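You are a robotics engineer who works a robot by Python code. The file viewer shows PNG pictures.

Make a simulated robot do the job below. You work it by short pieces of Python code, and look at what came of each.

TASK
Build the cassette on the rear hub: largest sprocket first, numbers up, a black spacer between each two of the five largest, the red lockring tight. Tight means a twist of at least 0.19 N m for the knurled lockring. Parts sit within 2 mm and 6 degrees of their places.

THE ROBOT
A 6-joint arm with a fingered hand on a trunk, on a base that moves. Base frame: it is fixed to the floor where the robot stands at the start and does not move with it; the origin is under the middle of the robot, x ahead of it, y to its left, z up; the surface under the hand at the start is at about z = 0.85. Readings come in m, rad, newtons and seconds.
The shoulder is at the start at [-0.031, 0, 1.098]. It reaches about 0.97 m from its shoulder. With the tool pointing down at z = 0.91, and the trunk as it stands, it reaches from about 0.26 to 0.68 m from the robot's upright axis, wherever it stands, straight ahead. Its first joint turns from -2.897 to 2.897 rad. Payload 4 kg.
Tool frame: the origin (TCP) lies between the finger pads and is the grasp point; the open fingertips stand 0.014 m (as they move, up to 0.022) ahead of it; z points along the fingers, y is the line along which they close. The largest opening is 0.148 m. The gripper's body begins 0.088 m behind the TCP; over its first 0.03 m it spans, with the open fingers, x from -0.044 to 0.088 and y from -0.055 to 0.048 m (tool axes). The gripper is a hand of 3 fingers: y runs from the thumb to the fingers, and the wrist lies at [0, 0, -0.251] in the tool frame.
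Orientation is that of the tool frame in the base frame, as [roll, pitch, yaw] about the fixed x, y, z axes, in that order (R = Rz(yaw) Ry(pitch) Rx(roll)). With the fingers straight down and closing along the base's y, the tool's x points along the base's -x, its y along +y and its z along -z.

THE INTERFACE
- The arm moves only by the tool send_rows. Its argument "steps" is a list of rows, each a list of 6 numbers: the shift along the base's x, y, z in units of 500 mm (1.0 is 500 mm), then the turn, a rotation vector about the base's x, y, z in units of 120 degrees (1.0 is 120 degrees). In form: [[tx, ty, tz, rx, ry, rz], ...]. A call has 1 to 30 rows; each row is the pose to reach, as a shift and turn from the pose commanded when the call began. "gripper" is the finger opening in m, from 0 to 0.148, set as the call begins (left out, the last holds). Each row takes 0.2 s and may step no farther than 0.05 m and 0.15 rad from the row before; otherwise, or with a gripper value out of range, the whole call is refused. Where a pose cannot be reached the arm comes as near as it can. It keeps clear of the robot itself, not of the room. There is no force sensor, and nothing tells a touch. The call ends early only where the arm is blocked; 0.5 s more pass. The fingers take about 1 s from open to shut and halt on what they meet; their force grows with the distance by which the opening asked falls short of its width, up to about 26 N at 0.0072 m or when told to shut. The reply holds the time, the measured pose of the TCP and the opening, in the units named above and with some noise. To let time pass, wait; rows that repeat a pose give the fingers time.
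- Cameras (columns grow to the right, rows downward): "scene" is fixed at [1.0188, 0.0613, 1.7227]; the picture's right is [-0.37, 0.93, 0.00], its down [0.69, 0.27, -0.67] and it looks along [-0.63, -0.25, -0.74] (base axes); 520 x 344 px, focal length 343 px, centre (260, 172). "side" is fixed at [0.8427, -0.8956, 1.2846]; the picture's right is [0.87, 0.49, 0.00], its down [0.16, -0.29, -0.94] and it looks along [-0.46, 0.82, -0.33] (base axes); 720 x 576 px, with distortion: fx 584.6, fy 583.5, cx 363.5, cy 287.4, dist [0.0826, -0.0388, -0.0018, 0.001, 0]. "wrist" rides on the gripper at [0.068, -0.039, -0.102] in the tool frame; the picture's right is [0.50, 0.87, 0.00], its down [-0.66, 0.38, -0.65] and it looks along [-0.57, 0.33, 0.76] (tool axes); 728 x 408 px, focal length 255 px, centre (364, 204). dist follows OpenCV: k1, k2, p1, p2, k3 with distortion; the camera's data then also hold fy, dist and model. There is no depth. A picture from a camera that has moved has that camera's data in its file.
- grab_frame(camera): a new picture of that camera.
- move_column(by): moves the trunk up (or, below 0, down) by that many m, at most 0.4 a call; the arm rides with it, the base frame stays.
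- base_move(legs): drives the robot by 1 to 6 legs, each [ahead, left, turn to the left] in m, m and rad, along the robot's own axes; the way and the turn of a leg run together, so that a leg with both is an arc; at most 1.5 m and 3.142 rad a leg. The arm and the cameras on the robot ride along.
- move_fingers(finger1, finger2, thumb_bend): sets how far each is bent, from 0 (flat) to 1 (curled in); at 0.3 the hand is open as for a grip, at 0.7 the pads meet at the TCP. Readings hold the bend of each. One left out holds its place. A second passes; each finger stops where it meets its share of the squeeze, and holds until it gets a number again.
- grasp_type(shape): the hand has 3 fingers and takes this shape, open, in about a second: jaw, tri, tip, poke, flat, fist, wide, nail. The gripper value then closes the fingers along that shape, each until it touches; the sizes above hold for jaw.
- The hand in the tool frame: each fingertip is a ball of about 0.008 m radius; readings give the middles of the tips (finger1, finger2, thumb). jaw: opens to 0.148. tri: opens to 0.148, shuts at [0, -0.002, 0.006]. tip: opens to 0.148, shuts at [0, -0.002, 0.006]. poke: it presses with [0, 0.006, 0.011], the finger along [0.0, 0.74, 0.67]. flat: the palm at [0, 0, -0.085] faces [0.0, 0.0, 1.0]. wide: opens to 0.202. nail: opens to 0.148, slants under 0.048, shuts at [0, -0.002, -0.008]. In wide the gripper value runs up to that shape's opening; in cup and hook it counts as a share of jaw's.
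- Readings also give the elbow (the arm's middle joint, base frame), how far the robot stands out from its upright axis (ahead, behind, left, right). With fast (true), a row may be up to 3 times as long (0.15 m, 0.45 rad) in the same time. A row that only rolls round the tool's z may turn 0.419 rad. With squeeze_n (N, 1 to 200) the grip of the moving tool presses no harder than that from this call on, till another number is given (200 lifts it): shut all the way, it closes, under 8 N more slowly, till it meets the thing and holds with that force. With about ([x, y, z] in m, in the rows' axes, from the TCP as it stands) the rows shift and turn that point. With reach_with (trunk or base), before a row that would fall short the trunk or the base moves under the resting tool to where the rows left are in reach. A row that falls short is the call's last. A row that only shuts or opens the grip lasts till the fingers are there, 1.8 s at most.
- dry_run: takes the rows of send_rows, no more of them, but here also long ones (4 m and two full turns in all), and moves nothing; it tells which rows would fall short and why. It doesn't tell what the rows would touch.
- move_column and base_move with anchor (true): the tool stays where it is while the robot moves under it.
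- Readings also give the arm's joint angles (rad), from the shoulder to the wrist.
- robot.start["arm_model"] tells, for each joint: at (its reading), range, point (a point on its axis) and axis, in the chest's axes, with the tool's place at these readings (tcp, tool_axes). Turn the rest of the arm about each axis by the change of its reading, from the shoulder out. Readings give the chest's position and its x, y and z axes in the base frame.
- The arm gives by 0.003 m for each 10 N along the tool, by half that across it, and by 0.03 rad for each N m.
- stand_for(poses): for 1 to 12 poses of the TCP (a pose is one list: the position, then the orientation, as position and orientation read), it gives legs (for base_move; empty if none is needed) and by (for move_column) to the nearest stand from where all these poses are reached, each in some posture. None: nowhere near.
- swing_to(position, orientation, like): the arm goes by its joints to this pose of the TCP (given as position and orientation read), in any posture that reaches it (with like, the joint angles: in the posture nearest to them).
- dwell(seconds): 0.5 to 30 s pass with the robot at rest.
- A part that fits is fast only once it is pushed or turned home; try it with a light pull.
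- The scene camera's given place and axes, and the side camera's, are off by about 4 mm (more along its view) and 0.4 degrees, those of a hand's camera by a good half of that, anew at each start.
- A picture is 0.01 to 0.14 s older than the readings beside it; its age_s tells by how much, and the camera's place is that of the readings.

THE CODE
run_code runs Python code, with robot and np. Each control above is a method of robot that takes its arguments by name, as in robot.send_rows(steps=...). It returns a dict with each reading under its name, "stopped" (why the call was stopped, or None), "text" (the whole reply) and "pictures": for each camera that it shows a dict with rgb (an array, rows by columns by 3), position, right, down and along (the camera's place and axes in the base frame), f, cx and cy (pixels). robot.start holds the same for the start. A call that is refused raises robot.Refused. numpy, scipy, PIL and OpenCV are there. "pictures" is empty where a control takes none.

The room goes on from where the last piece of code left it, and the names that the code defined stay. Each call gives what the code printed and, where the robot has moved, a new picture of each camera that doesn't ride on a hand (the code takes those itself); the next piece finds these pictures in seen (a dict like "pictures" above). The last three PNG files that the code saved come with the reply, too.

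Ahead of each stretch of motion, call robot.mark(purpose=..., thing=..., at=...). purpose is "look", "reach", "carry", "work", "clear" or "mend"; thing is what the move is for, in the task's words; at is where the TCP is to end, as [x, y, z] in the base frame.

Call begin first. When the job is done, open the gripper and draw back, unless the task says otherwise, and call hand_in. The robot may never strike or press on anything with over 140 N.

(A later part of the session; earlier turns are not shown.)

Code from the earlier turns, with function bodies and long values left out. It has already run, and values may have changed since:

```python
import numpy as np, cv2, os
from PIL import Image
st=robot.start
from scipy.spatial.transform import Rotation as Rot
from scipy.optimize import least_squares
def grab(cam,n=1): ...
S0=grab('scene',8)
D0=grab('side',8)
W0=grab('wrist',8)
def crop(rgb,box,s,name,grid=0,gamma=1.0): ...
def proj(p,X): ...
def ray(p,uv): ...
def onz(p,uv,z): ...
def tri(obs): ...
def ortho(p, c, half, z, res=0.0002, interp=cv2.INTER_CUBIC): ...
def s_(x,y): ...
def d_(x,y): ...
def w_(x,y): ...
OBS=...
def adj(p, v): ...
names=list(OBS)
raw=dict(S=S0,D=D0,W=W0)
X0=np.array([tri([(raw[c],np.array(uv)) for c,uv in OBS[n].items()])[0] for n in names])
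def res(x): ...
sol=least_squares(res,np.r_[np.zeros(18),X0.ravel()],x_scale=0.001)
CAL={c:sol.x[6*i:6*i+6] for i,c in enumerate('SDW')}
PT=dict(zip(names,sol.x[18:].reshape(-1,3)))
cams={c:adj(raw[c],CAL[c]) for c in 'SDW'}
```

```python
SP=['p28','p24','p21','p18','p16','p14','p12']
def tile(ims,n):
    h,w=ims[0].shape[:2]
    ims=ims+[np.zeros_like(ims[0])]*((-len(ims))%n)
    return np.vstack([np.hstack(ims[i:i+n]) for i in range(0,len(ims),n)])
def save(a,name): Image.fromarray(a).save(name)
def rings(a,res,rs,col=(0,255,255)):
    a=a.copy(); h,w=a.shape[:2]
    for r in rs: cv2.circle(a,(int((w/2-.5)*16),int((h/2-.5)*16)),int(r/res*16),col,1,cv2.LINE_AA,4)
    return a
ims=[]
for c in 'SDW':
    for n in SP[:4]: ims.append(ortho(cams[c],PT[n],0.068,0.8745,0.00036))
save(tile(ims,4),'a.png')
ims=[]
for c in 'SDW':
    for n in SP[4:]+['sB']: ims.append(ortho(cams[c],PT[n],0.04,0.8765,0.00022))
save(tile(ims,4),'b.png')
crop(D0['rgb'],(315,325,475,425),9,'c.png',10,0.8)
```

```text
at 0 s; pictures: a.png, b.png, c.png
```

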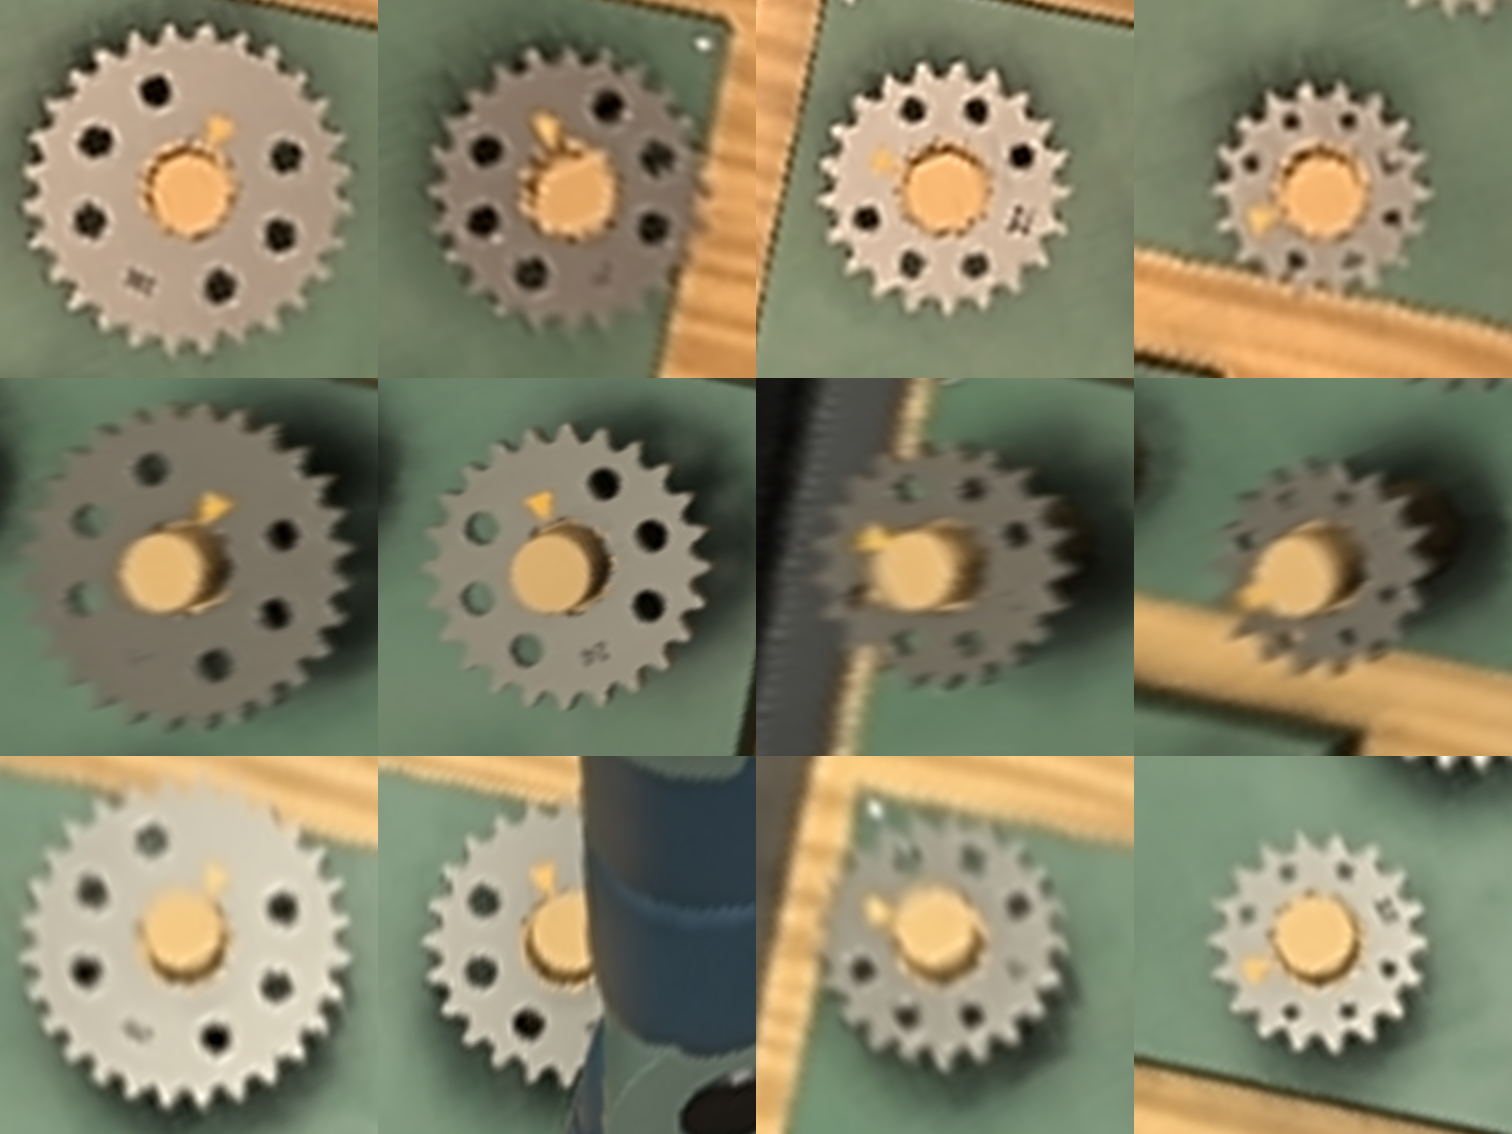

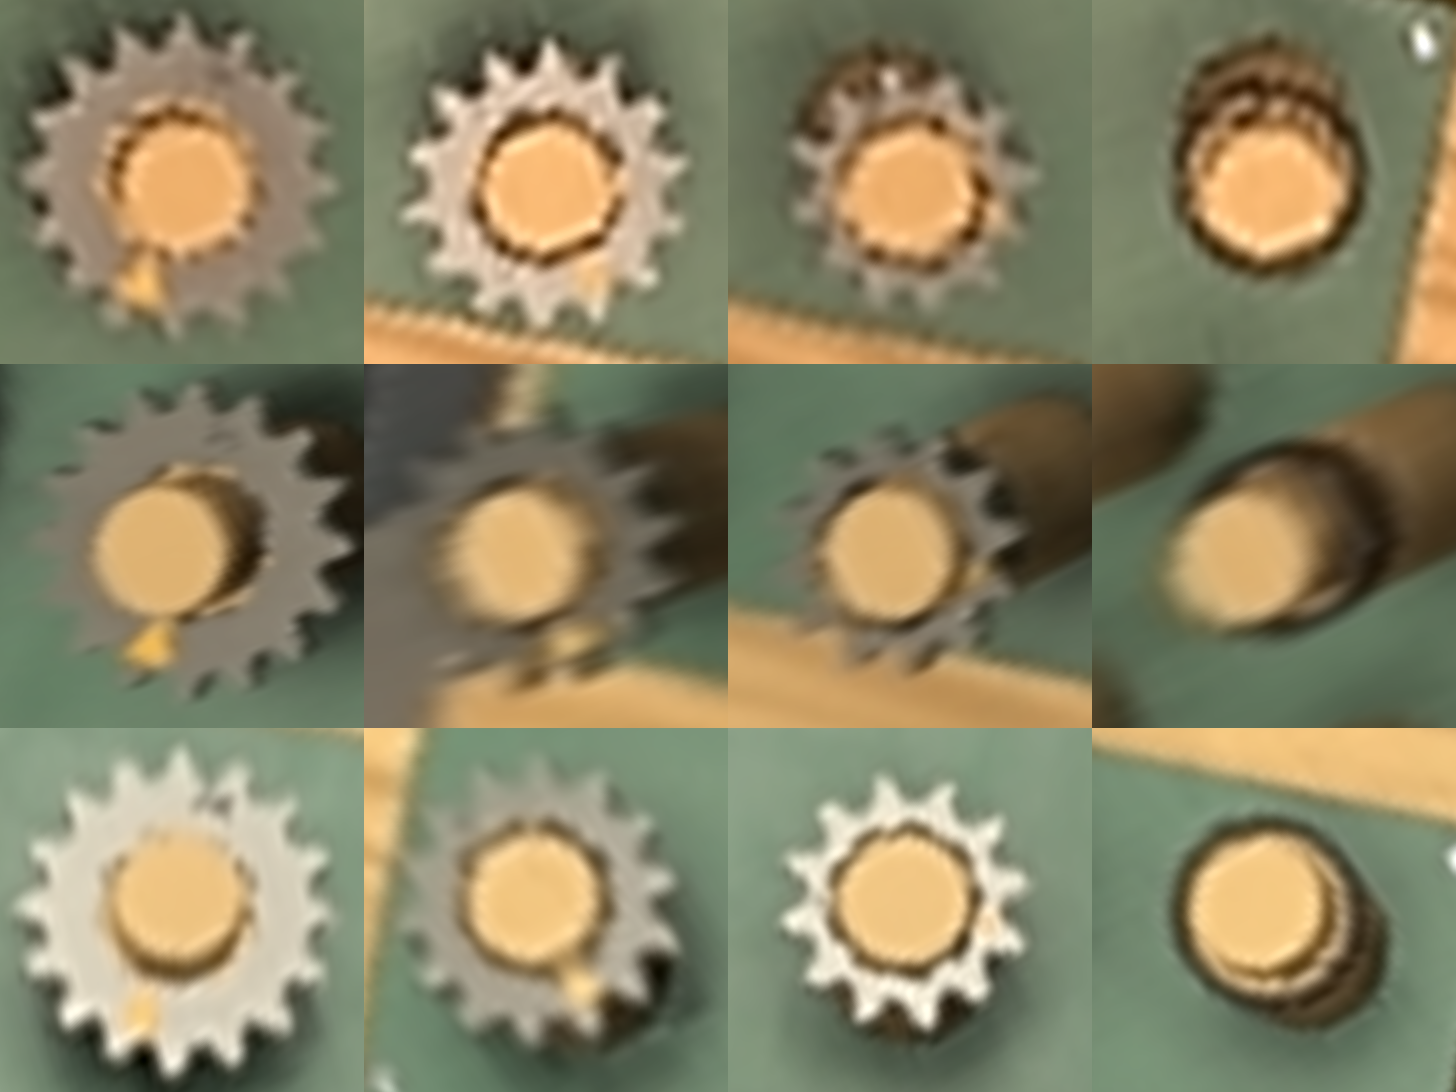

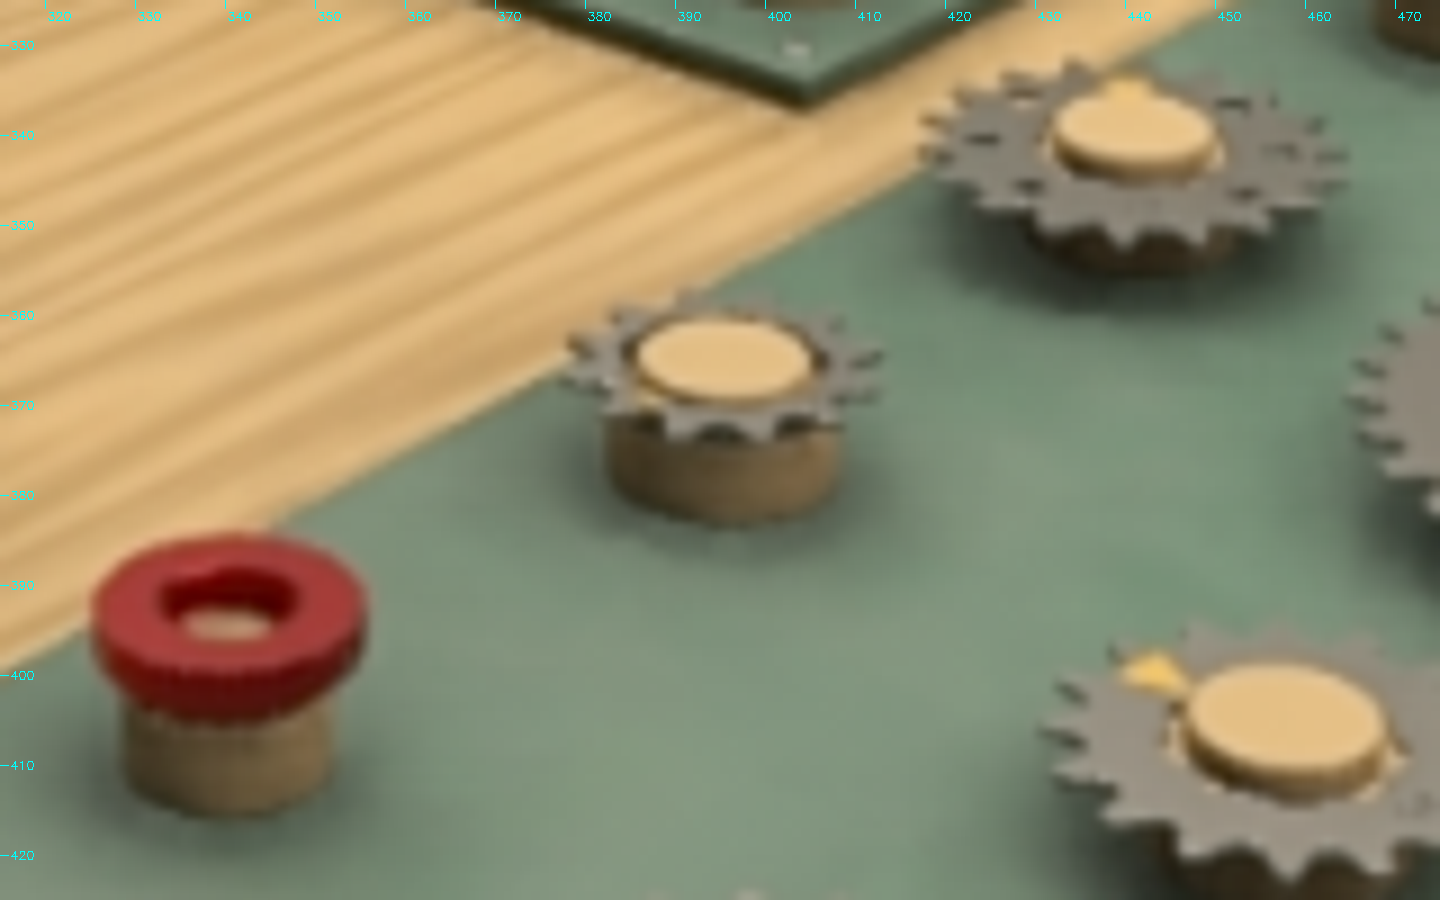

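```python
for c in 'SDW':
    pass
ims=[ortho(cams[c],PT['axle'],0.035,0.9935,0.00014) for c in 'SDW']
save(tile([rings(a,0.00014,[0.0175]) for a in ims],3),'a.png')
print(tri([(cams['S'],np.array((261.6,146.8))),(cams['D'],np.array((265.6,277.3))),(cams['W'],np.array((324.3,50.3)))]))
def pose(x,y,z,yawdeg): return [x,y,z,np.pi,0,np.radians((yawdeg+180)%360-180)]
H=PT['axle']
ps=[pose(*PT['p28'][:2],0.885,123),pose(*PT['p24'][:2],0.885,20),pose(*PT['p21'][:2],0.885,55),pose(*PT['p24'][:2],0.95,20),pose(*PT['p21'][:2],0.95,55),pose(*H[:2],1.05,158),pose(*H[:2],0.96,158),pose(*PT['sA'][:2],0.885,158),pose(*PT['sA'][:2],1.0,158)]
r=robot.stand_for(poses=ps); print(r)
for p in ps: print(np.round(p,2),robot.stand_for(poses=[p])['text'])
```

```text
(array([ 0.30004596, -0.22444886,  0.99538791]), [array([0.03, 0.26]), array([-0.13, -0.42]), array([-0.2 , -0.38])])
{'stopped': None, 'text': 'legs: [[0.075, -0.15, 0.0]]\nby: 0.0', 'legs': [[0.075, -0.15, 0.0]], 'by': 0.0, 'pictures': {}}
[ 0.65 -0.12  0.88  3.14  0.    2.15] legs: [[0.075, -0.075, 0.0]]
by: 0.0
[ 0.6  -0.37  0.88  3.14  0.    0.35] legs: [[0.075, -0.225, 0.0]]
by: 0.0
[0.68 0.02 0.88 3.14 0.   0.96] legs: [[0.375, 0.45, 0.0]]
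by: 0.0
[ 0.6  -0.37  0.95  3.14  0.    0.35] legs: [[0.075, -0.225, 0.0]]
by: 0.0
[0.68 0.02 0.95 3.14 0.   0.96] legs: [[0.375, 0.45, 0.0]]
by: 0.0
[ 0.32 -0.23  1.05  3.14  0.    2.76] legs: []
by: 0.0
[ 0.32 -0.23  0.96  3.14  0.    2.76] legs: []
by: 0.0
[0.34 0.03 0.88 3.14 0.   2.76] legs: []
by: 0.0
[0.34 0.03 1.   3.14 0.   2.76] legs: []
by: 0.0
at 0 s; pictures: scene, side, a.png
```

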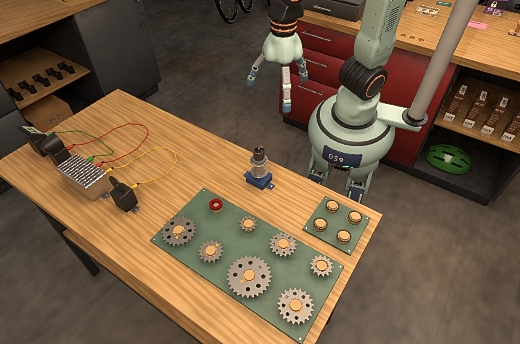

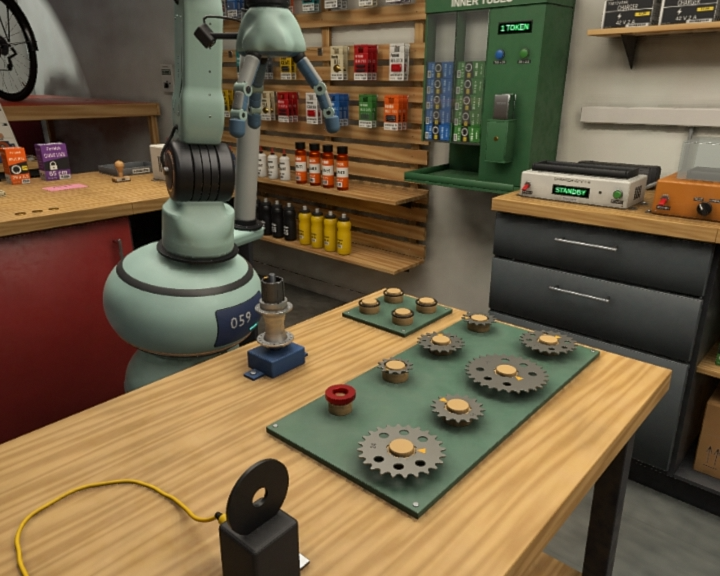

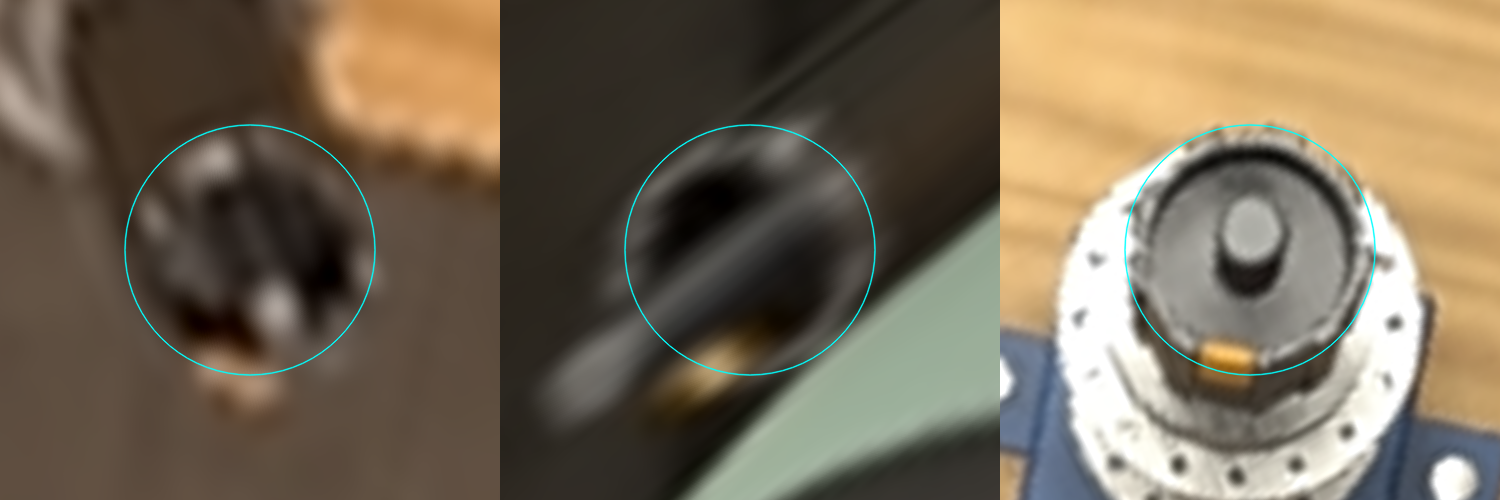

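```python
def Rdown(yawdeg): return Rot.from_euler('xyz',[np.pi,0,np.radians(yawdeg)])
CMD={'p':np.array(st['position']),'yaw':180.0}
def row(p,yaw,c=None):
    c=c or CMD
    return list((np.array(p)-c['p'])/0.5)+[0,0,(yaw-c['yaw'])/120]
for n,yaw in [('p28',123),('p28',20),('p24',20),('p21',55),('p18',105),('p16',149),('p14',195),('p12',220)]:
    rows=[row([*PT[n][:2],1.0],yaw),row([*PT[n][:2],0.93],yaw),row([*PT[n][:2],0.885],yaw)]
    try: print(n,yaw,robot.dry_run(steps=rows)['text'])
    except Exception as e: print(n,e)
print(onz(cams['S'],(382.5,215.5),0.85),onz(cams['S'],(118,89),0.85),onz(cams['W'],(514,149),0.85),onz(cams['W'],(396,0),0.85))
```

```text
p28 123 every row is in reach
fingertips at the last pose, as now bent (base frame): [[0.648, -0.038, 0.88], [0.725, -0.157, 0.88], [0.583, -0.165, 0.88]]
p28 20 every row is in reach
fingertips at the last pose, as now bent (base frame): [[0.733, -0.134, 0.88], [0.599, -0.183, 0.88], [0.624, -0.043, 0.88]]
p24 20 would fall short: row 1, 2, 3 (row 1: the arm is stretched; short by 0.027 m and 0.175 rad; the last pose is in reach with the trunk moved by 0.05 m; with reach_with the robot looks for a place from which the rows are in reach)
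fingertips at the last pose, as now bent (base frame): [[0.68, -0.379, 0.88], [0.547, -0.428, 0.88], [0.572, -0.288, 0.88]]
p21 55 would fall short: row 1 (row 1: the arm is stretched; short by 0.006 m and 0.017 rad; another posture of the arm reaches the last pose; with reach_with the robot looks for a place from which the rows are in reach)
fingertips at the last pose, as now bent (base frame): [[0.755, 0.053, 0.88], [0.674, -0.063, 0.88], [0.614, 0.065, 0.88]]
p18 105 every row is in reach
fingertips at the last pose, as now bent (base frame): [[0.551, 0.011, 0.88], [0.588, -0.126, 0.88], [0.451, -0.089, 0.88]]
p16 149 every row is in reach
fingertips at the last pose, as now bent (base frame): [[0.585, -0.176, 0.88], [0.707, -0.249, 0.88], [0.583, -0.318, 0.88]]
p14 195 every row is in reach
fingertips at the last pose, as now bent (base frame): [[0.476, 0.072, 0.88], [0.613, 0.109, 0.88], [0.576, -0.028, 0.88]]
p12 220 every row is in reach
fingertips at the last pose, as now bent (base frame): [[0.424, -0.2, 0.88], [0.533, -0.109, 0.88], [0.557, -0.249, 0.88]]
[0.30473027 0.18116019 0.85      ] [ 0.0437543  -1.01743255  0.85      ] [0.299332   0.17967167 0.85      ] [ 0.22319229 -0.16524776  0.85      ]
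at 0 s; pictures: scene, side
```

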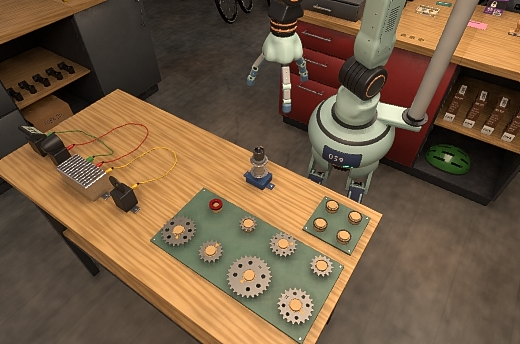

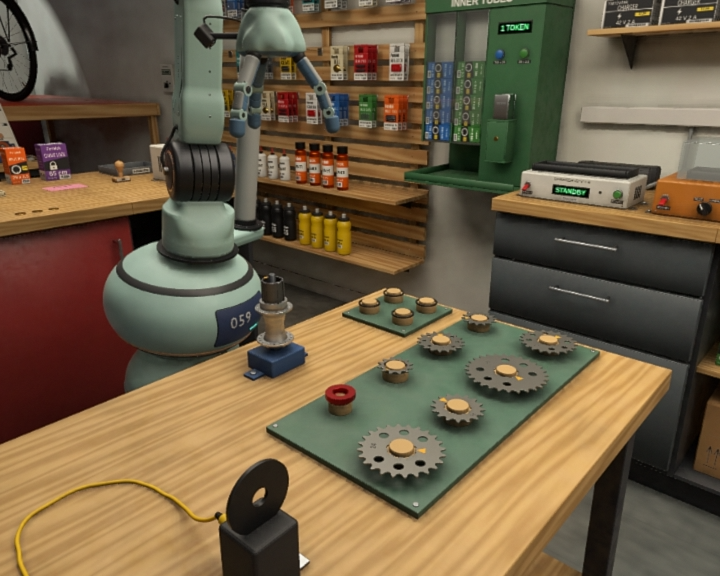

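```python
for n,yaw in [('p24',20),('p21',55),('p28',123)]:
  for z in [0.88,0.90,0.92,0.95,0.98]:
    rows=[row([0.5,PT[n][1]*0.8,z],yaw),row([*PT[n][:2],z],yaw)]
    print(n,yaw,z,robot.dry_run(steps=rows)['text'].split('\n')[0])
am=st['arm_model']
P=np.array(am['point']); print(np.linalg.norm(P[3]-P[1]),np.linalg.norm(P[5]-P[3]))
crop(S0['rgb'],(290,60,450,220),6,'a.png',10,0.7)
print(tri([(cams['S'],np.array((351,135))),(cams['D'],np.array((183,300)))]))
```

```text
p24 20 0.88 would fall short: row 2 (row 2: the arm is stretched; short by 0.006 m and 0.0 rad; the last pose is in reach with the trunk moved by 0.05 m; with reach_with the robot looks for a place from which the rows are in reach)
p24 20 0.9 would fall short: row 2 (row 2: the arm is stretched; short by 0.007 m and 0.0 rad; the last pose is in reach with the trunk moved by 0.05 m; with reach_with the robot looks for a place from which the rows are in reach)
p24 20 0.92 would fall short: row 2 (row 2: the arm is stretched; short by 0.009 m and 0.0 rad; the last pose is in reach with the trunk moved by 0.05 m; with reach_with the robot looks for a place from which the rows are in reach)
p24 20 0.95 would fall short: row 2 (row 2: the arm is stretched; short by 0.012 m and 0.0 rad; the last pose is in reach with the trunk moved by 0.05 m; with reach_with the robot looks for a place from which the rows are in reach)
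p24 20 0.98 would fall short: row 2 (row 2: the arm is stretched; short by 0.017 m and 0.0 rad; the last pose is in reach with the trunk moved by 0.05 m; with reach_with the robot looks for a place from which the rows are in reach)
p21 55 0.88 every row is in reach
p21 55 0.9 every row is in reach
p21 55 0.92 every row is in reach
p21 55 0.95 every row is in reach
p21 55 0.98 every row is in reach
p28 123 0.88 every row is in reach
p28 123 0.9 every row is in reach
p28 123 0.92 every row is in reach
p28 123 0.95 every row is in reach
p28 123 0.98 every row is in reach
0.37636410562113914 0.3476780982460644
(array([-0.11769728,  0.00626316,  0.79381734]), [array([ 0.04, -2.73]), array([3.55, 3.55])])
at 0 s; pictures: scene, side, a.png
```

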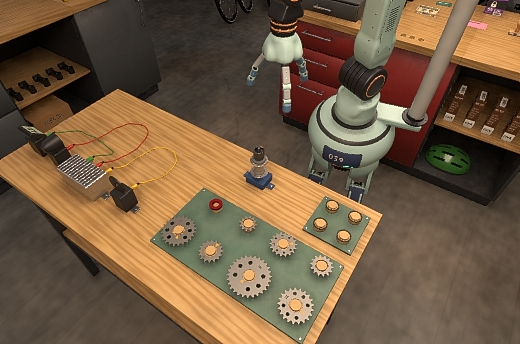

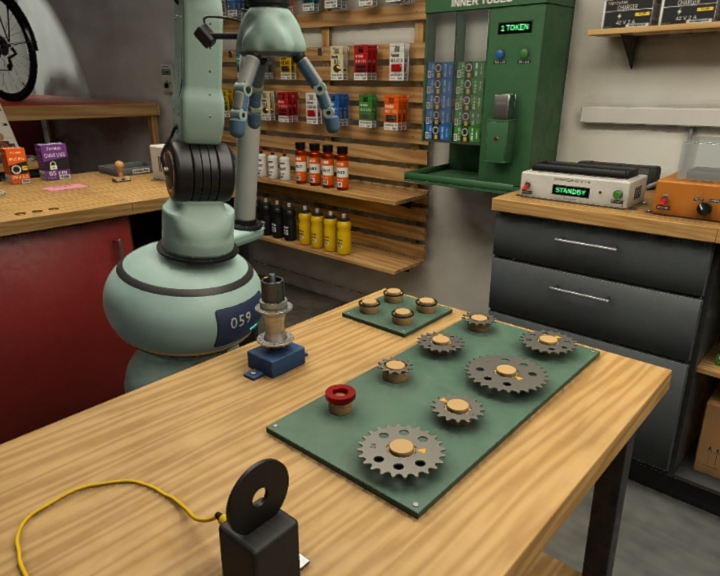

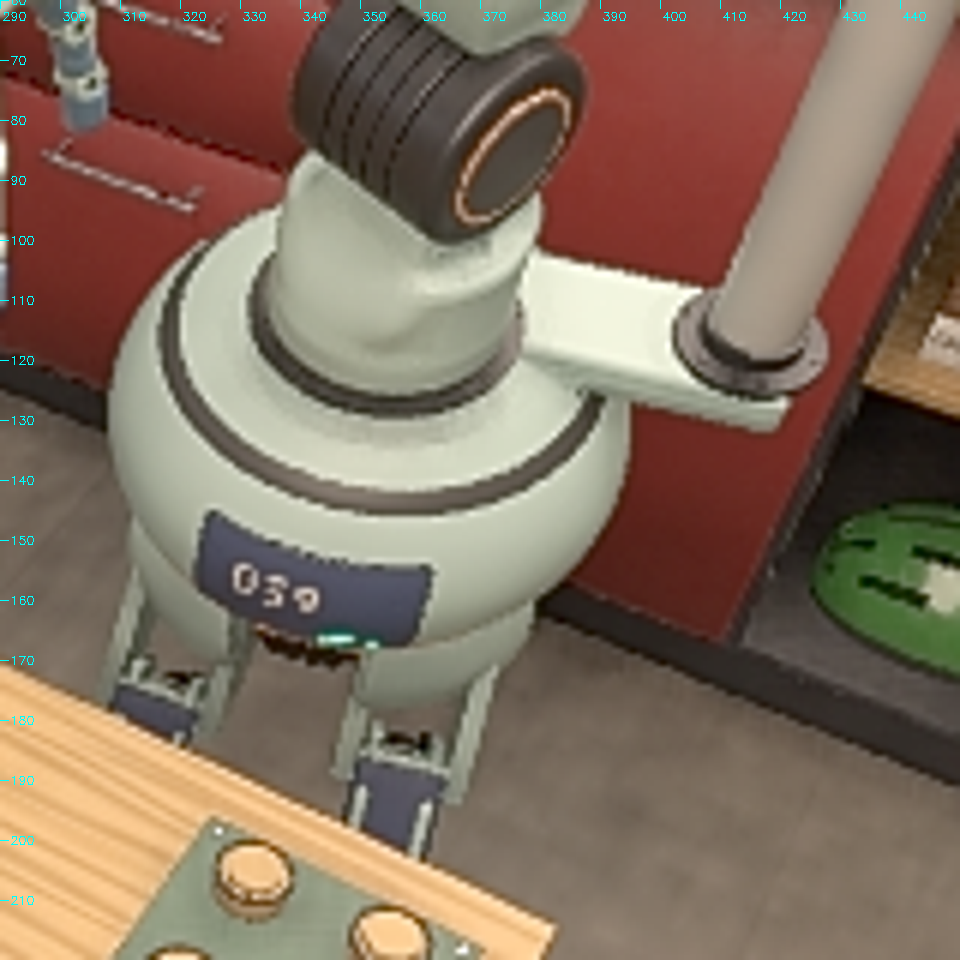

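```python
from scipy.interpolate import CubicSpline, PchipInterpolator
LOG=[]
def show(r):
    print({k:r[k] for k in ['t','position','orientation','width','bend','fingertips','stopped'] if k in r}, 'q',np.round(r['joint angles'],2),'base',r['robot x, y, heading'],'chest',r['chest position'])
def path(way,v=0.04,w=7.5,ramp=3,minrows=2):
    # way: list of (x,y,z,yaw); corners are rounded; returns poses per row
    P=np.array([[*CMD['p'],CMD['yaw']]]+[list(a) for a in way],float)
    if len(P)>2:
        for it in range(4):
            Q=[P[0]]
            for i in range(len(P)-1):
                if i>0: Q.append(.75*P[i]+.25*P[i+1])
                if i<len(P)-2: Q.append(.25*P[i]+.75*P[i+1])
            Q.append(P[-1]); P=np.array(Q)
    d=np.diff(P,axis=0); c=np.maximum(np.linalg.norm(d[:,:3],axis=1)/v,np.abs(d[:,3])/w)+1e-9
    s=np.r_[0,np.cumsum(c)]; L=s[-1]
    n=minrows
    while True:
        sp=np.minimum(1,np.minimum(np.arange(1,n+1),np.arange(n,0,-1))/ramp)
        if sp.sum()>=L: break
        n+=1
    u=np.cumsum(sp)/sp.sum()*L
    return np.stack([np.interp(u,s,P[:,k]) for k in range(4)],1)
def send(poses,**kw):
    global LAST
    poses=np.array(poses)
    while len(poses):
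        n=min(30,len(poses))
        while abs(poses[n-1,3]-CMD['yaw'])>178: n-=1
        rows=[row(q[:3],q[3]) for q in poses[:n]]
        r=robot.send_rows(steps=[[float(a) for a in b] for b in rows],**kw)
        CMD['p']=poses[n-1,:3].copy(); CMD['yaw']=float(poses[n-1,3]); poses=poses[n:]
        LAST=r; LOG.append((dict(CMD),{k:v for k,v in r.items() if k!='pictures'}))
        if r['stopped']: print('STOPPED',r['text']); break
        kw.pop('gripper',None)
    return r
def go(way,v=0.04,w=7.5,ramp=3,minrows=2,**kw):
    r=send(path(way,v,w,ramp,minrows),**kw); print('cmd',np.round(CMD['p'],4),round(CMD['yaw'],2)); show(r); return r
def mark(purpose,thing,at): robot.mark(purpose=purpose,thing=thing,at=[float(a) for a in at[:3]])
c=PT['p28']
mark('reach','largest sprocket (28)',[c[0],c[1],0.885])
r=robot.move_column(by=0.05,anchor=True); print(r['text'])
print(robot.dry_run(steps=[row([0.5,-0.3,1.0],-42,dict(p=np.array(r['position']),yaw=180)),row([*PT['p24'][:2],0.95],-42,dict(p=np.array(r['position']),yaw=180))])['text'])
```

```text
t: 1.5
position: [0.296, -0.1749, 1.2159]
orientation: [3.141, 0.0, -3.141]
width: 0.1477
shape: jaw
bend: [0.3, 0.3, 0.3]
fingertips: [[0.071, 0.0414, 0.0057], [-0.071, 0.041, 0.0058], [0.0007, -0.0826, 0.0052]]
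joint angles: [0.56, -0.145, 0.0, 1.916, 0.056, 1.286, -2.143]
elbow: [0.008, 0.0091, 1.5243]
trunk travel left (down, up): [-0.3, 0.017]
robot x, y, heading: [-0.0029, 0.0023, -0.004]
stands out: [0.379, 0.26, 0.357, 0.266]
chest position: [-0.0457, 0.0008, 1.1546]
chest axes: [[0.995, 0.0, -0.0996], [0.0, 1.0, 0.0], [0.0996, 0.0, 0.995]]
every row is in reach
fingertips at the last pose, as now bent (base frame): [[0.626, -0.444, 0.944], [0.521, -0.349, 0.944], [0.656, -0.305, 0.944]]
at 2 s; pictures: scene, side
```

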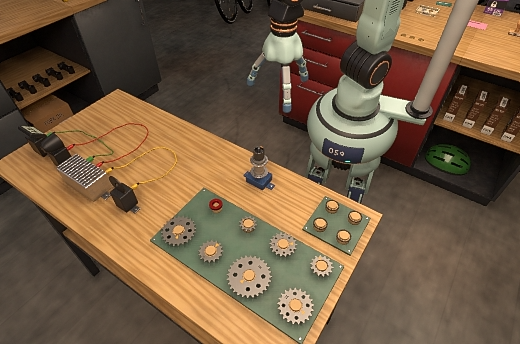

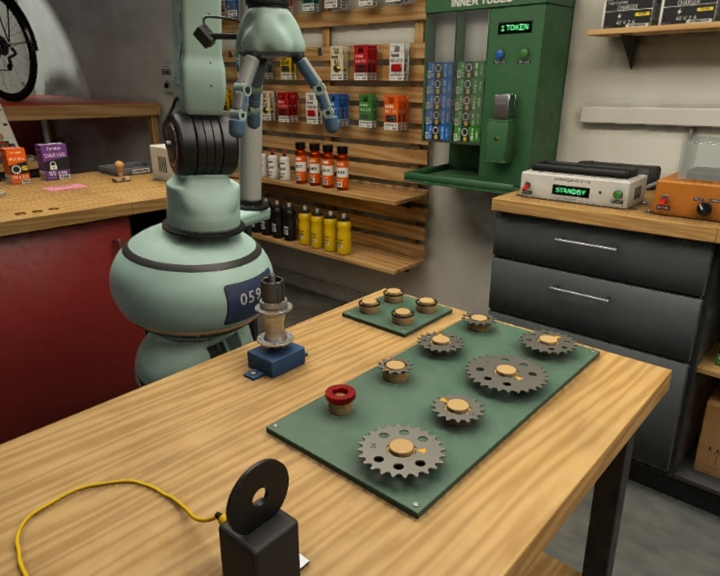

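```python
W1=grab('wrist',4); R1=r
CMD['p']=np.array(r['position']); CMD['yaw']=180.0
r=go([(c[0]-0.03,c[1],1.0,128),(c[0],c[1],0.925,123)],gripper=0.136)
W2=grab('wrist',6); R2=r
crop(W2['rgb'],(0,0,728,408),2,'a.png')
print(W2['position'],[p['position'] for p in W2['all']])
a=ortho(adj(W2,CAL['W']),c,0.075,0.8745,0.00015); save(rings(a,0.00015,[0.0175,0.0595]),'b.png')
```

```text
cmd [ 0.6515 -0.1201  0.925 ] 123.0
{'t': 4.8, 'position': [0.6542, -0.1196, 0.9249], 'orientation': [3.141, -0.001, 2.149], 'width': 0.1349, 'bend': [0.33, 0.33, 0.34], 'fingertips': [[0.0661, 0.0376, 0.0054], [-0.0658, 0.0382, 0.0069], [0.0001, -0.076, 0.0061]], 'stopped': None} q [ 0.18  1.    0.    0.91  0.02  1.13 -0.77] base [-0.0027, 0.0023, -0.004] chest [-0.0444, 0.0002, 1.1555]
[ 0.5843 -0.0846  1.0271] [array([ 0.5843, -0.0846,  1.0271]), array([ 0.5843, -0.0846,  1.0271]), array([ 0.5843, -0.0846,  1.0271]), array([ 0.5843, -0.0846,  1.0271]), array([ 0.5843, -0.0846,  1.0271]), array([ 0.5843, -0.0846,  1.0271])]
at 5 s; pictures: scene, side, a.png, b.png
```

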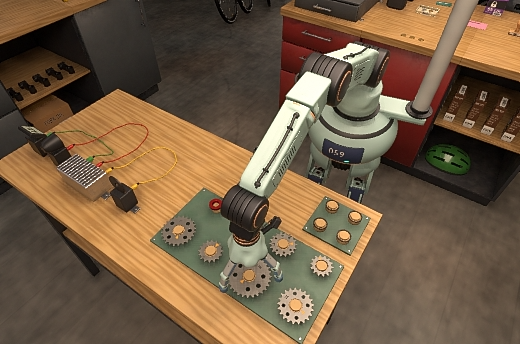

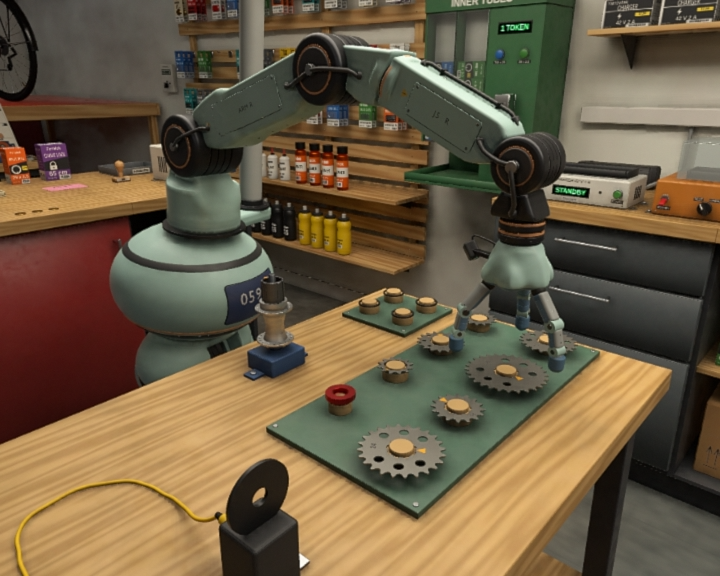

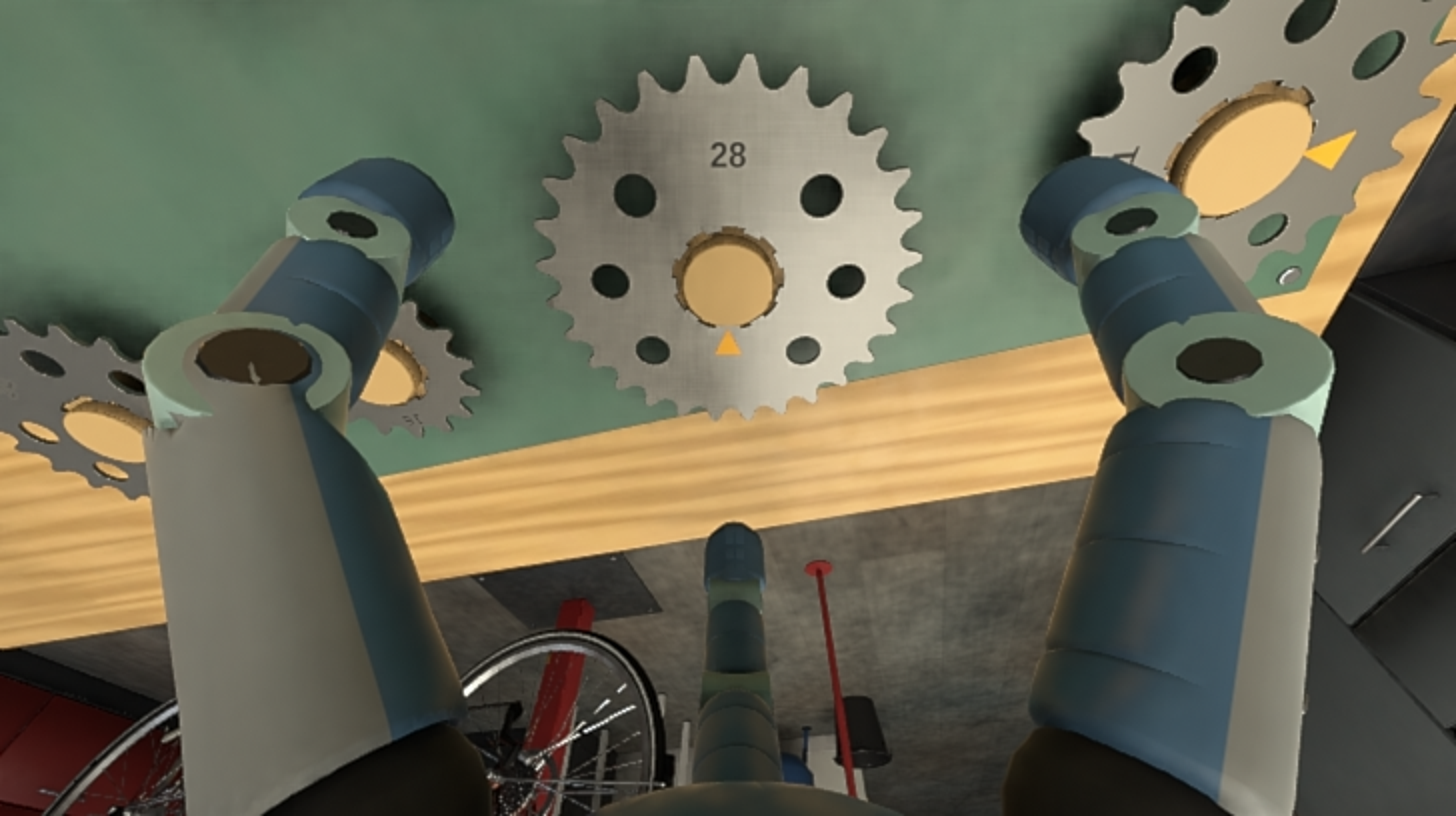

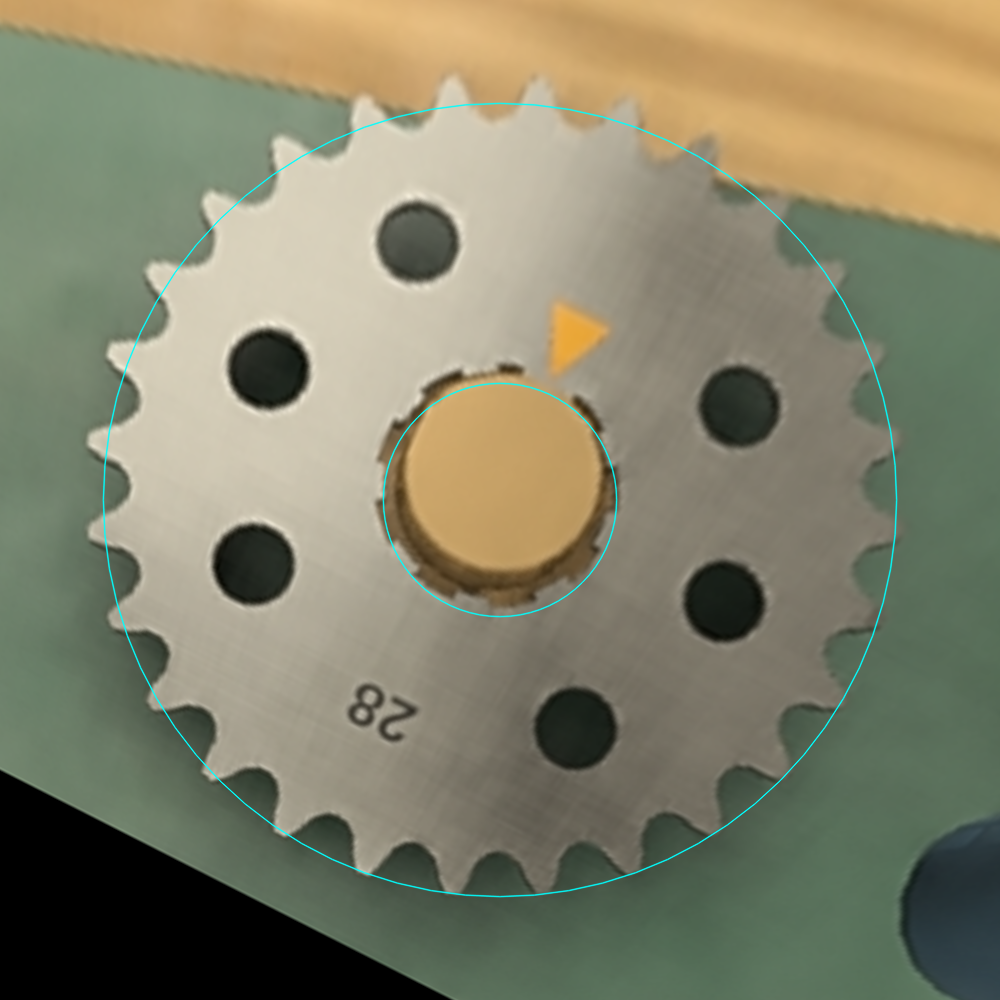

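```python
from scipy.ndimage import map_coordinates, gaussian_filter
def samp(p,X):
    sh=X.shape[:-1]
    uv=proj(p,X.reshape(-1,3))-0.5
    out=np.stack([map_coordinates(p['rgb'][...,k].astype(float),[uv[:,1],uv[:,0]],order=1,mode='nearest') for k in range(3)],-1)
    return out.reshape(*sh,3)
def circle_fit(p,c,r,search=0.002,angs=None,fixr=False,it=3,chan=None,sign=0,ret=False):
    c=np.array(c,float)
    angs=np.radians(np.arange(0,360,7.5) if angs is None else np.array(angs))
    for k in range(it):
        rs=r+np.linspace(-search,search,61)
        X=c+np.stack([np.cos(angs)[:,None]*rs,np.sin(angs)[:,None]*rs,0*angs[:,None]*rs],-1)
        v=samp(p,X)
        if chan is not None: v=(v@np.array(chan,float))[...,None]
        g=np.gradient(gaussian_filter(v,(0,2,0)),axis=1)
        g=np.linalg.norm(g,axis=2) if sign==0 else np.maximum(0,sign*g.sum(2))
        i=g.argmax(1); e=[]
        for j,a in enumerate(i):
            w=np.maximum(g[j]-0.6*g[j,a],0); lo=a; hi=a
            while lo>0 and w[lo-1]>0: lo-=1
            while hi<60 and w[hi+1]>0: hi+=1
            e.append((w[lo:hi+1]*rs[lo:hi+1]).sum()/(w[lo:hi+1].sum()+1e-12) if w[a]>0 else r)
        e=np.array(e); pts=c[:2]+np.stack([np.cos(angs)*e,np.sin(angs)*e],1)
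        f=lambda x:(np.linalg.norm(pts-x[:2],axis=1)-(r if fixr else x[2]))*1000
        s=least_squares(f,[c[0],c[1],r],loss='cauchy',f_scale=0.2,x_scale=.001)
        c[:2]=s.x[:2]; r=r if fixr else s.x[2]
    if ret: return c,r,float(np.median(np.abs(s.fun))),pts
    return c,r,float(np.median(np.abs(s.fun)))
raw=dict(S=S0,D=D0,W=W0,W1=W1,W2=W2)
def camof(k): return adj(raw[k],CAL[k[0]])
KEY={'p28':-27,'p24':19,'p21':65,'p18':113,'p16':159,'p14':205,'p12':249}
HR={'p28':(0.037,0.006),'p24':(0.033,0.0058),'p21':(0.030,0.0048),'p18':(0.027,0.003)}
for n in ['p28','p24','p21','p18']:
  for k in [1,2,3,5,6,7]:
    a=np.radians(KEY[n]+45*k); X=np.r_[PT[n][:2]+HR[n][0]*np.array([np.cos(a),np.sin(a)]),0.8745]
    o={}
    out=[]
    for ck in raw:
        if ck in('W','W1') and n=='p24' and k>3: continue
        if ck=='W2' and not(n=='p28'): continue
        if ck=='D' and n in('p21','p18'): continue
        if ck in ('W','W1') and n=='p21': continue
        X1=X+(np.array([0.002,0.0005,0]) if ck=='W2' else 0)
        cc,rr,e=circle_fit(camof(ck),X1,HR[n][1],0.003)
        out.append((ck,np.round((cc-X)[:2]*1000,1).tolist(),round(rr*1000,1),round(e,2)))
        if e<0.35 and abs(rr-HR[n][1])<0.0012: o[ck]=tuple(proj(camof(ck),cc)[0])
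    print(n,k,out)
    if len(o)>1: OBS[f'{n}h{k}']=o; PT[f'{n}h{k}']=X
```

```text
p28 1 [('S', [-0.3, 0.5], np.float64(5.4), 0.21), ('D', [-0.2, 1.9], np.float64(5.8), 0.18), ('W', [2.2, 1.9], np.float64(5.5), 0.23), ('W1', [-0.3, -0.4], np.float64(5.6), 0.24), ('W2', [3.4, 0.9], np.float64(6.1), 0.07)]
p28 2 [('S', [0.3, 0.3], np.float64(5.7), 0.19), ('D', [-0.4, 2.4], np.float64(6.4), 0.15), ('W', [1.9, 1.5], np.float64(5.1), 0.21), ('W1', [0.6, -0.1], np.float64(5.5), 0.22), ('W2', [2.8, 1.7], np.float64(6.1), 0.04)]
p28 3 [('S', [-0.2, 0.1], np.float64(5.5), 0.22), ('D', [1.4, -1.5], np.float64(5.3), 0.25), ('W', [1.3, 1.8], np.float64(4.7), 0.26), ('W1', [0.2, -0.5], np.float64(5.0), 0.24), ('W2', [1.8, 1.8], np.float64(6.1), 0.03)]
p28 5 [('S', [-0.2, 0.1], np.float64(5.3), 0.22), ('D', [-0.3, 1.8], np.float64(5.7), 0.2), ('W', [1.4, 1.7], np.float64(4.7), 0.27), ('W1', [-0.0, -0.6], np.float64(4.9), 0.1), ('W2', [0.9, 0.1], np.float64(6.2), 0.05)]
p28 6 [('S', [0.1, -0.1], np.float64(5.7), 0.4), ('D', [-0.3, 1.8], np.float64(5.3), 0.14), ('W', [1.5, 1.2], np.float64(5.3), 0.19), ('W1', [-0.5, -0.8], np.float64(5.4), 0.24), ('W2', [1.5, -0.6], np.float64(6.1), 0.05)]
p28 7 [('S', [0.3, 0.0], np.float64(5.4), 0.18), ('D', [-0.2, 1.2], np.float64(5.4), 0.13), ('W', [2.0, 1.4], np.float64(5.2), 0.17), ('W1', [0.0, -0.7], np.float64(5.1), 0.17), ('W2', [2.5, -0.7], np.float64(6.1), 0.08)]
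p24 1 [('S', [-0.9, -0.6], np.float64(5.4), 0.18), ('D', [-0.6, 1.0], np.float64(6.1), 0.18), ('W', [1.1, 0.3], np.float64(5.3), 0.22), ('W1', [0.4, -1.8], np.float64(5.6), 0.29)]
p24 2 [('S', [-1.0, -1.3], np.float64(5.3), 0.14), ('D', [-0.8, 0.8], np.float64(6.1), 0.17), ('W', [0.7, -0.7], np.float64(5.6), 0.26), ('W1', [0.0, -2.3], np.float64(5.6), 0.17)]
p24 3 [('S', [-1.1, -1.7], np.float64(5.8), 0.18), ('D', [-0.5, 0.1], np.float64(6.0), 0.17), ('W', [1.1, -0.7], np.float64(5.3), 0.26), ('W1', [0.3, -2.7], np.float64(5.3), 0.17)]
p24 5 [('S', [0.3, -1.3], np.float64(5.3), 0.21), ('D', [0.3, 0.3], np.float64(5.6), 0.09)]
p24 6 [('S', [0.5, -1.5], np.float64(5.9), 0.38), ('D', [0.4, 0.7], np.float64(5.7), 0.14)]
p24 7 [('S', [-0.0, -0.3], np.float64(5.6), 0.2), ('D', [0.1, 1.0], np.float64(5.6), 0.11)]
p21 1 [('S', [-0.3, -0.1], np.float64(4.3), 0.21)]
p21 2 [('S', [-0.4, -0.8], np.float64(4.4), 0.33)]
p21 3 [('S', [0.6, -0.9], np.float64(4.5), 0.2)]
p21 5 [('S', [1.5, 0.5], np.float64(4.1), 0.21)]
p21 6 [('S', [1.1, 1.3], np.float64(4.2), 0.2)]
p21 7 [('S', [-0.1, 1.1], np.float64(4.3), 0.17)]
p18 1 [('S', [-0.7, -0.8], np.float64(3.0), 0.16), ('W', [0.5, 1.4], np.float64(2.6), 0.07), ('W1', [-0.4, -1.1], np.float64(2.3), 0.19)]
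p18 2 [('S', [-1.1, -0.2], np.float64(2.5), 0.34), ('W', [0.6, 1.2], np.float64(2.6), 0.14), ('W1', [0.2, -1.0], np.float64(2.2), 0.25)]
p18 3 [('S', [-0.8, -0.1], np.float64(2.7), 0.17), ('W', [1.2, 1.5], np.float64(2.4), 0.17), ('W1', [0.4, -0.7], np.float64(2.7), 0.11)]
p18 5 [('S', [-0.9, 0.8], np.float64(2.7), 0.09), ('W', [1.8, 2.5], np.float64(2.9), 0.17), ('W1', [-0.1, -0.2], np.float64(2.9), 0.08)]
p18 6 [('S', [-0.2, 1.0], np.float64(2.8), 0.13), ('W', [0.8, 1.8], np.float64(2.9), 0.18), ('W1', [0.5, 0.3], np.float64(3.2), 0.22)]
p18 7 [('S', [-1.0, 1.4], np.float64(3.0), 0.16), ('W', [0.5, 1.9], np.float64(2.9), 0.17), ('W1', [-0.0, 0.1], np.float64(3.4), 0.14)]
at 5 s; pictures: none, as the robot has not moved
```

```python
def adjw(p,mount,off):
    q=adj(p,mount); q['position']=q['position']+off[:3]
    Rm=Rot.from_rotvec(off[3:6]).as_matrix()
    for k in['right','down','along']: q[k]=Rm@q[k]
    return q
OFF={}
GROUPS=[['b1','b2','b3','b4','c1','c2','c3','c4'],['p28','p24','p21','p18','p16','p14','p12'],['sA','sB','sC','sD'],['h1','h2'],[n for n in OBS if n[0]=='p' and 'h' in n]]
def BA(verbose=True,free_f=False):
    global PT,CAL,OFF,cams
    names=list(OBS); wk=[k for k in raw if k[0]=='W']
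    n0=18+6*len(wk)
    idx={k:[i for i,n in enumerate(names) if k in OBS[n]] for k in raw}
    uv={k:np.array([OBS[names[i]][k] for i in idx[k]]) for k in raw}
    gi=[[names.index(n) for n in g] for g in GROUPS]
    def mk(x):
        cs={'S':adj(raw['S'],x[:6]),'D':adj(raw['D'],x[6:12])}
        for j,k in enumerate(wk): cs[k]=adjw(raw[k],x[12:18],x[18+6*j:24+6*j])
        return cs
    def res(x):
        cs=mk(x); X=x[n0:].reshape(-1,3); r=[]
        for k in raw:
            if len(idx[k]): r.append(((proj(cs[k],X[idx[k]])-uv[k])/0.2).ravel())
        for i,k in enumerate([1,1,.55]):
            r.append(x[6*i:6*i+3]/(np.array([.0025,.0025,.005])*k)); r.append(x[6*i+3:6*i+6]/(np.radians(.3)*k))
        r.append((x[18:n0].reshape(-1,6)/np.array([.0009]*3+[.001]*3)).ravel())
        for g in gi: r.append((X[g,2]-X[g,2].mean())/0.0002)
        return np.concatenate(r)
    x0=np.r_[CAL['S'],CAL['D'],CAL['W'],np.concatenate([OFF.get(k,np.zeros(6)) for k in wk]),np.concatenate([PT[n] for n in names])]
    s=least_squares(res,x0,x_scale=0.001,loss='soft_l1',f_scale=2)
    CAL={c:s.x[6*i:6*i+6] for i,c in enumerate('SDW')}
    OFF={k:s.x[18+6*j:24+6*j] for j,k in enumerate(wk)}
    PT.update(dict(zip(names,s.x[n0:].reshape(-1,3)))); cams=mk(s.x)
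    sd=np.sqrt(np.diag(np.linalg.inv(s.jac.T@s.jac)))
    print('cost',s.cost,len(s.fun)-len(s.x))
    for i,c in enumerate('SDW'): print(c,np.round(CAL[c][:3]*1000,1),np.round(np.degrees(CAL[c][3:]),2),'sd',np.round(sd[6*i:6*i+3]*1000,1),np.round(np.degrees(sd[6*i+3:6*i+6]),2))
    for k in wk: print(k,np.round(OFF[k][:3]*1000,1),np.round(np.degrees(OFF[k][3:]),2))
    for k in raw:
        if len(idx[k]): print(k,'rms',np.round(np.sqrt(((proj(cams[k],np.array([PT[names[i]] for i in idx[k]]))-uv[k])**2).mean()),2),end='; ')
    print()
    if verbose:
        for n in names:
            if n[0]=='p' and 'h' in n and not n.startswith('p28'): continue
            print(n,np.round(PT[n],4))
    return s
# more points for W1 by matching to W
def match(pa,pb,uv,h=7):
    A=cv2.cvtColor(pa['rgb'],cv2.COLOR_RGB2GRAY); B=cv2.cvtColor(pb['rgb'],cv2.COLOR_RGB2GRAY)
    p0=np.array([[uv]],np.float32)-.5
    p1,s,e=cv2.calcOpticalFlowPyrLK(A,B,p0,None,winSize=(2*h+1,2*h+1),maxLevel=1)
    return tuple(p1[0,0]+.5)
for n in list(OBS):
    if 'W' in OBS[n] and 'W1' not in OBS[n]: OBS[n]['W1']=match(W0,W1,OBS[n]['W'])
OBS['b3']['W2']=(1290/2,274/2)
for n,g in [('p28',(0.004,0)),('p21',(0.004,0.003))]:
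    cc,rr,e=circle_fit(camof('W2'),PT[n]+np.r_[g,0],0.0145,0.0025,chan=[1,0,-1],sign=-1); print(n,cc-PT[n],rr,e)
    OBS[n]['W2']=tuple(proj(camof('W2'),cc)[0])
s=BA()
```

```text
p28 [0.00203727 0.00059113 0.        ] 0.014493480422540924 0.12009737099714662
p21 [0.0035255  0.00476887 0.        ] 0.014554307652783894 0.07499253031134548
cost 99.84162543125089 214
S [1.2 0.7 1.2] [ 0.28 -0.42 -0.06] sd [1.8 2.  2.7] [0.11 0.1  0.09]
D [-0.6 -2.2  6.6] [-0.47  0.16 -0.1 ] sd [1.5 1.8 2.2] [0.05 0.11 0.06]
W [-1.4  0.3  2.5] [-0.15 -0.04  0.05] sd [1.2 1.2 1.6] [0.07 0.09 0.09]
W [-0.  -0.6  0.5] [-0.05  0.03  0.01]
W1 [0.4 0.5 0.6] [ 0.09 -0.02 -0.02]
W2 [-0.1 -0.3 -1.5] [-0.03  0.   -0.  ]
S rms 0.13; D rms 0.24; W rms 0.16; W1 rms 0.15; W2 rms 0.1; 
b1 [ 0.4273 -0.3768  0.8612]
b2 [ 0.6441 -0.4226  0.8611]
b3 [0.7454 0.0499 0.8612]
b4 [0.5283 0.0951 0.8611]
c1 [0.3141 0.002  0.8611]
c2 [ 0.4431 -0.0258  0.8611]
c3 [0.472  0.1076 0.8612]
c4 [0.3423 0.1356 0.8613]
h1 [ 0.3076 -0.2735  0.858 ]
h2 [ 0.3273 -0.1812  0.8579]
axle [ 0.3172 -0.2276  1.0043]
p28 [ 0.652  -0.1206  0.8816]
p24 [ 0.5995 -0.3644  0.8817]
p21 [0.6812 0.0161 0.8818]
p18 [ 0.53   -0.0695  0.8814]
p16 [ 0.6246 -0.2479  0.8816]
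p14 [0.5555 0.0486 0.8817]
p12 [ 0.5051 -0.1866  0.8816]
lock [ 0.4805 -0.304   0.8883]
sA [0.3468 0.0259 0.8806]
sB [0.4246 0.0087 0.8807]
sC [0.4394 0.0824 0.8806]
sD [0.3619 0.0987 0.8806]
p28h1 [ 0.6868 -0.109   0.8782]
p28h2 [ 0.6686 -0.0876  0.8782]
p28h3 [ 0.6407 -0.0855  0.8779]
p28h5 [ 0.6169 -0.1317  0.8781]
p28h6 [ 0.6352 -0.1531  0.8781]
p28h7 [ 0.6633 -0.1554  0.8781]
at 5 s; pictures: none, as the robot has not moved
```

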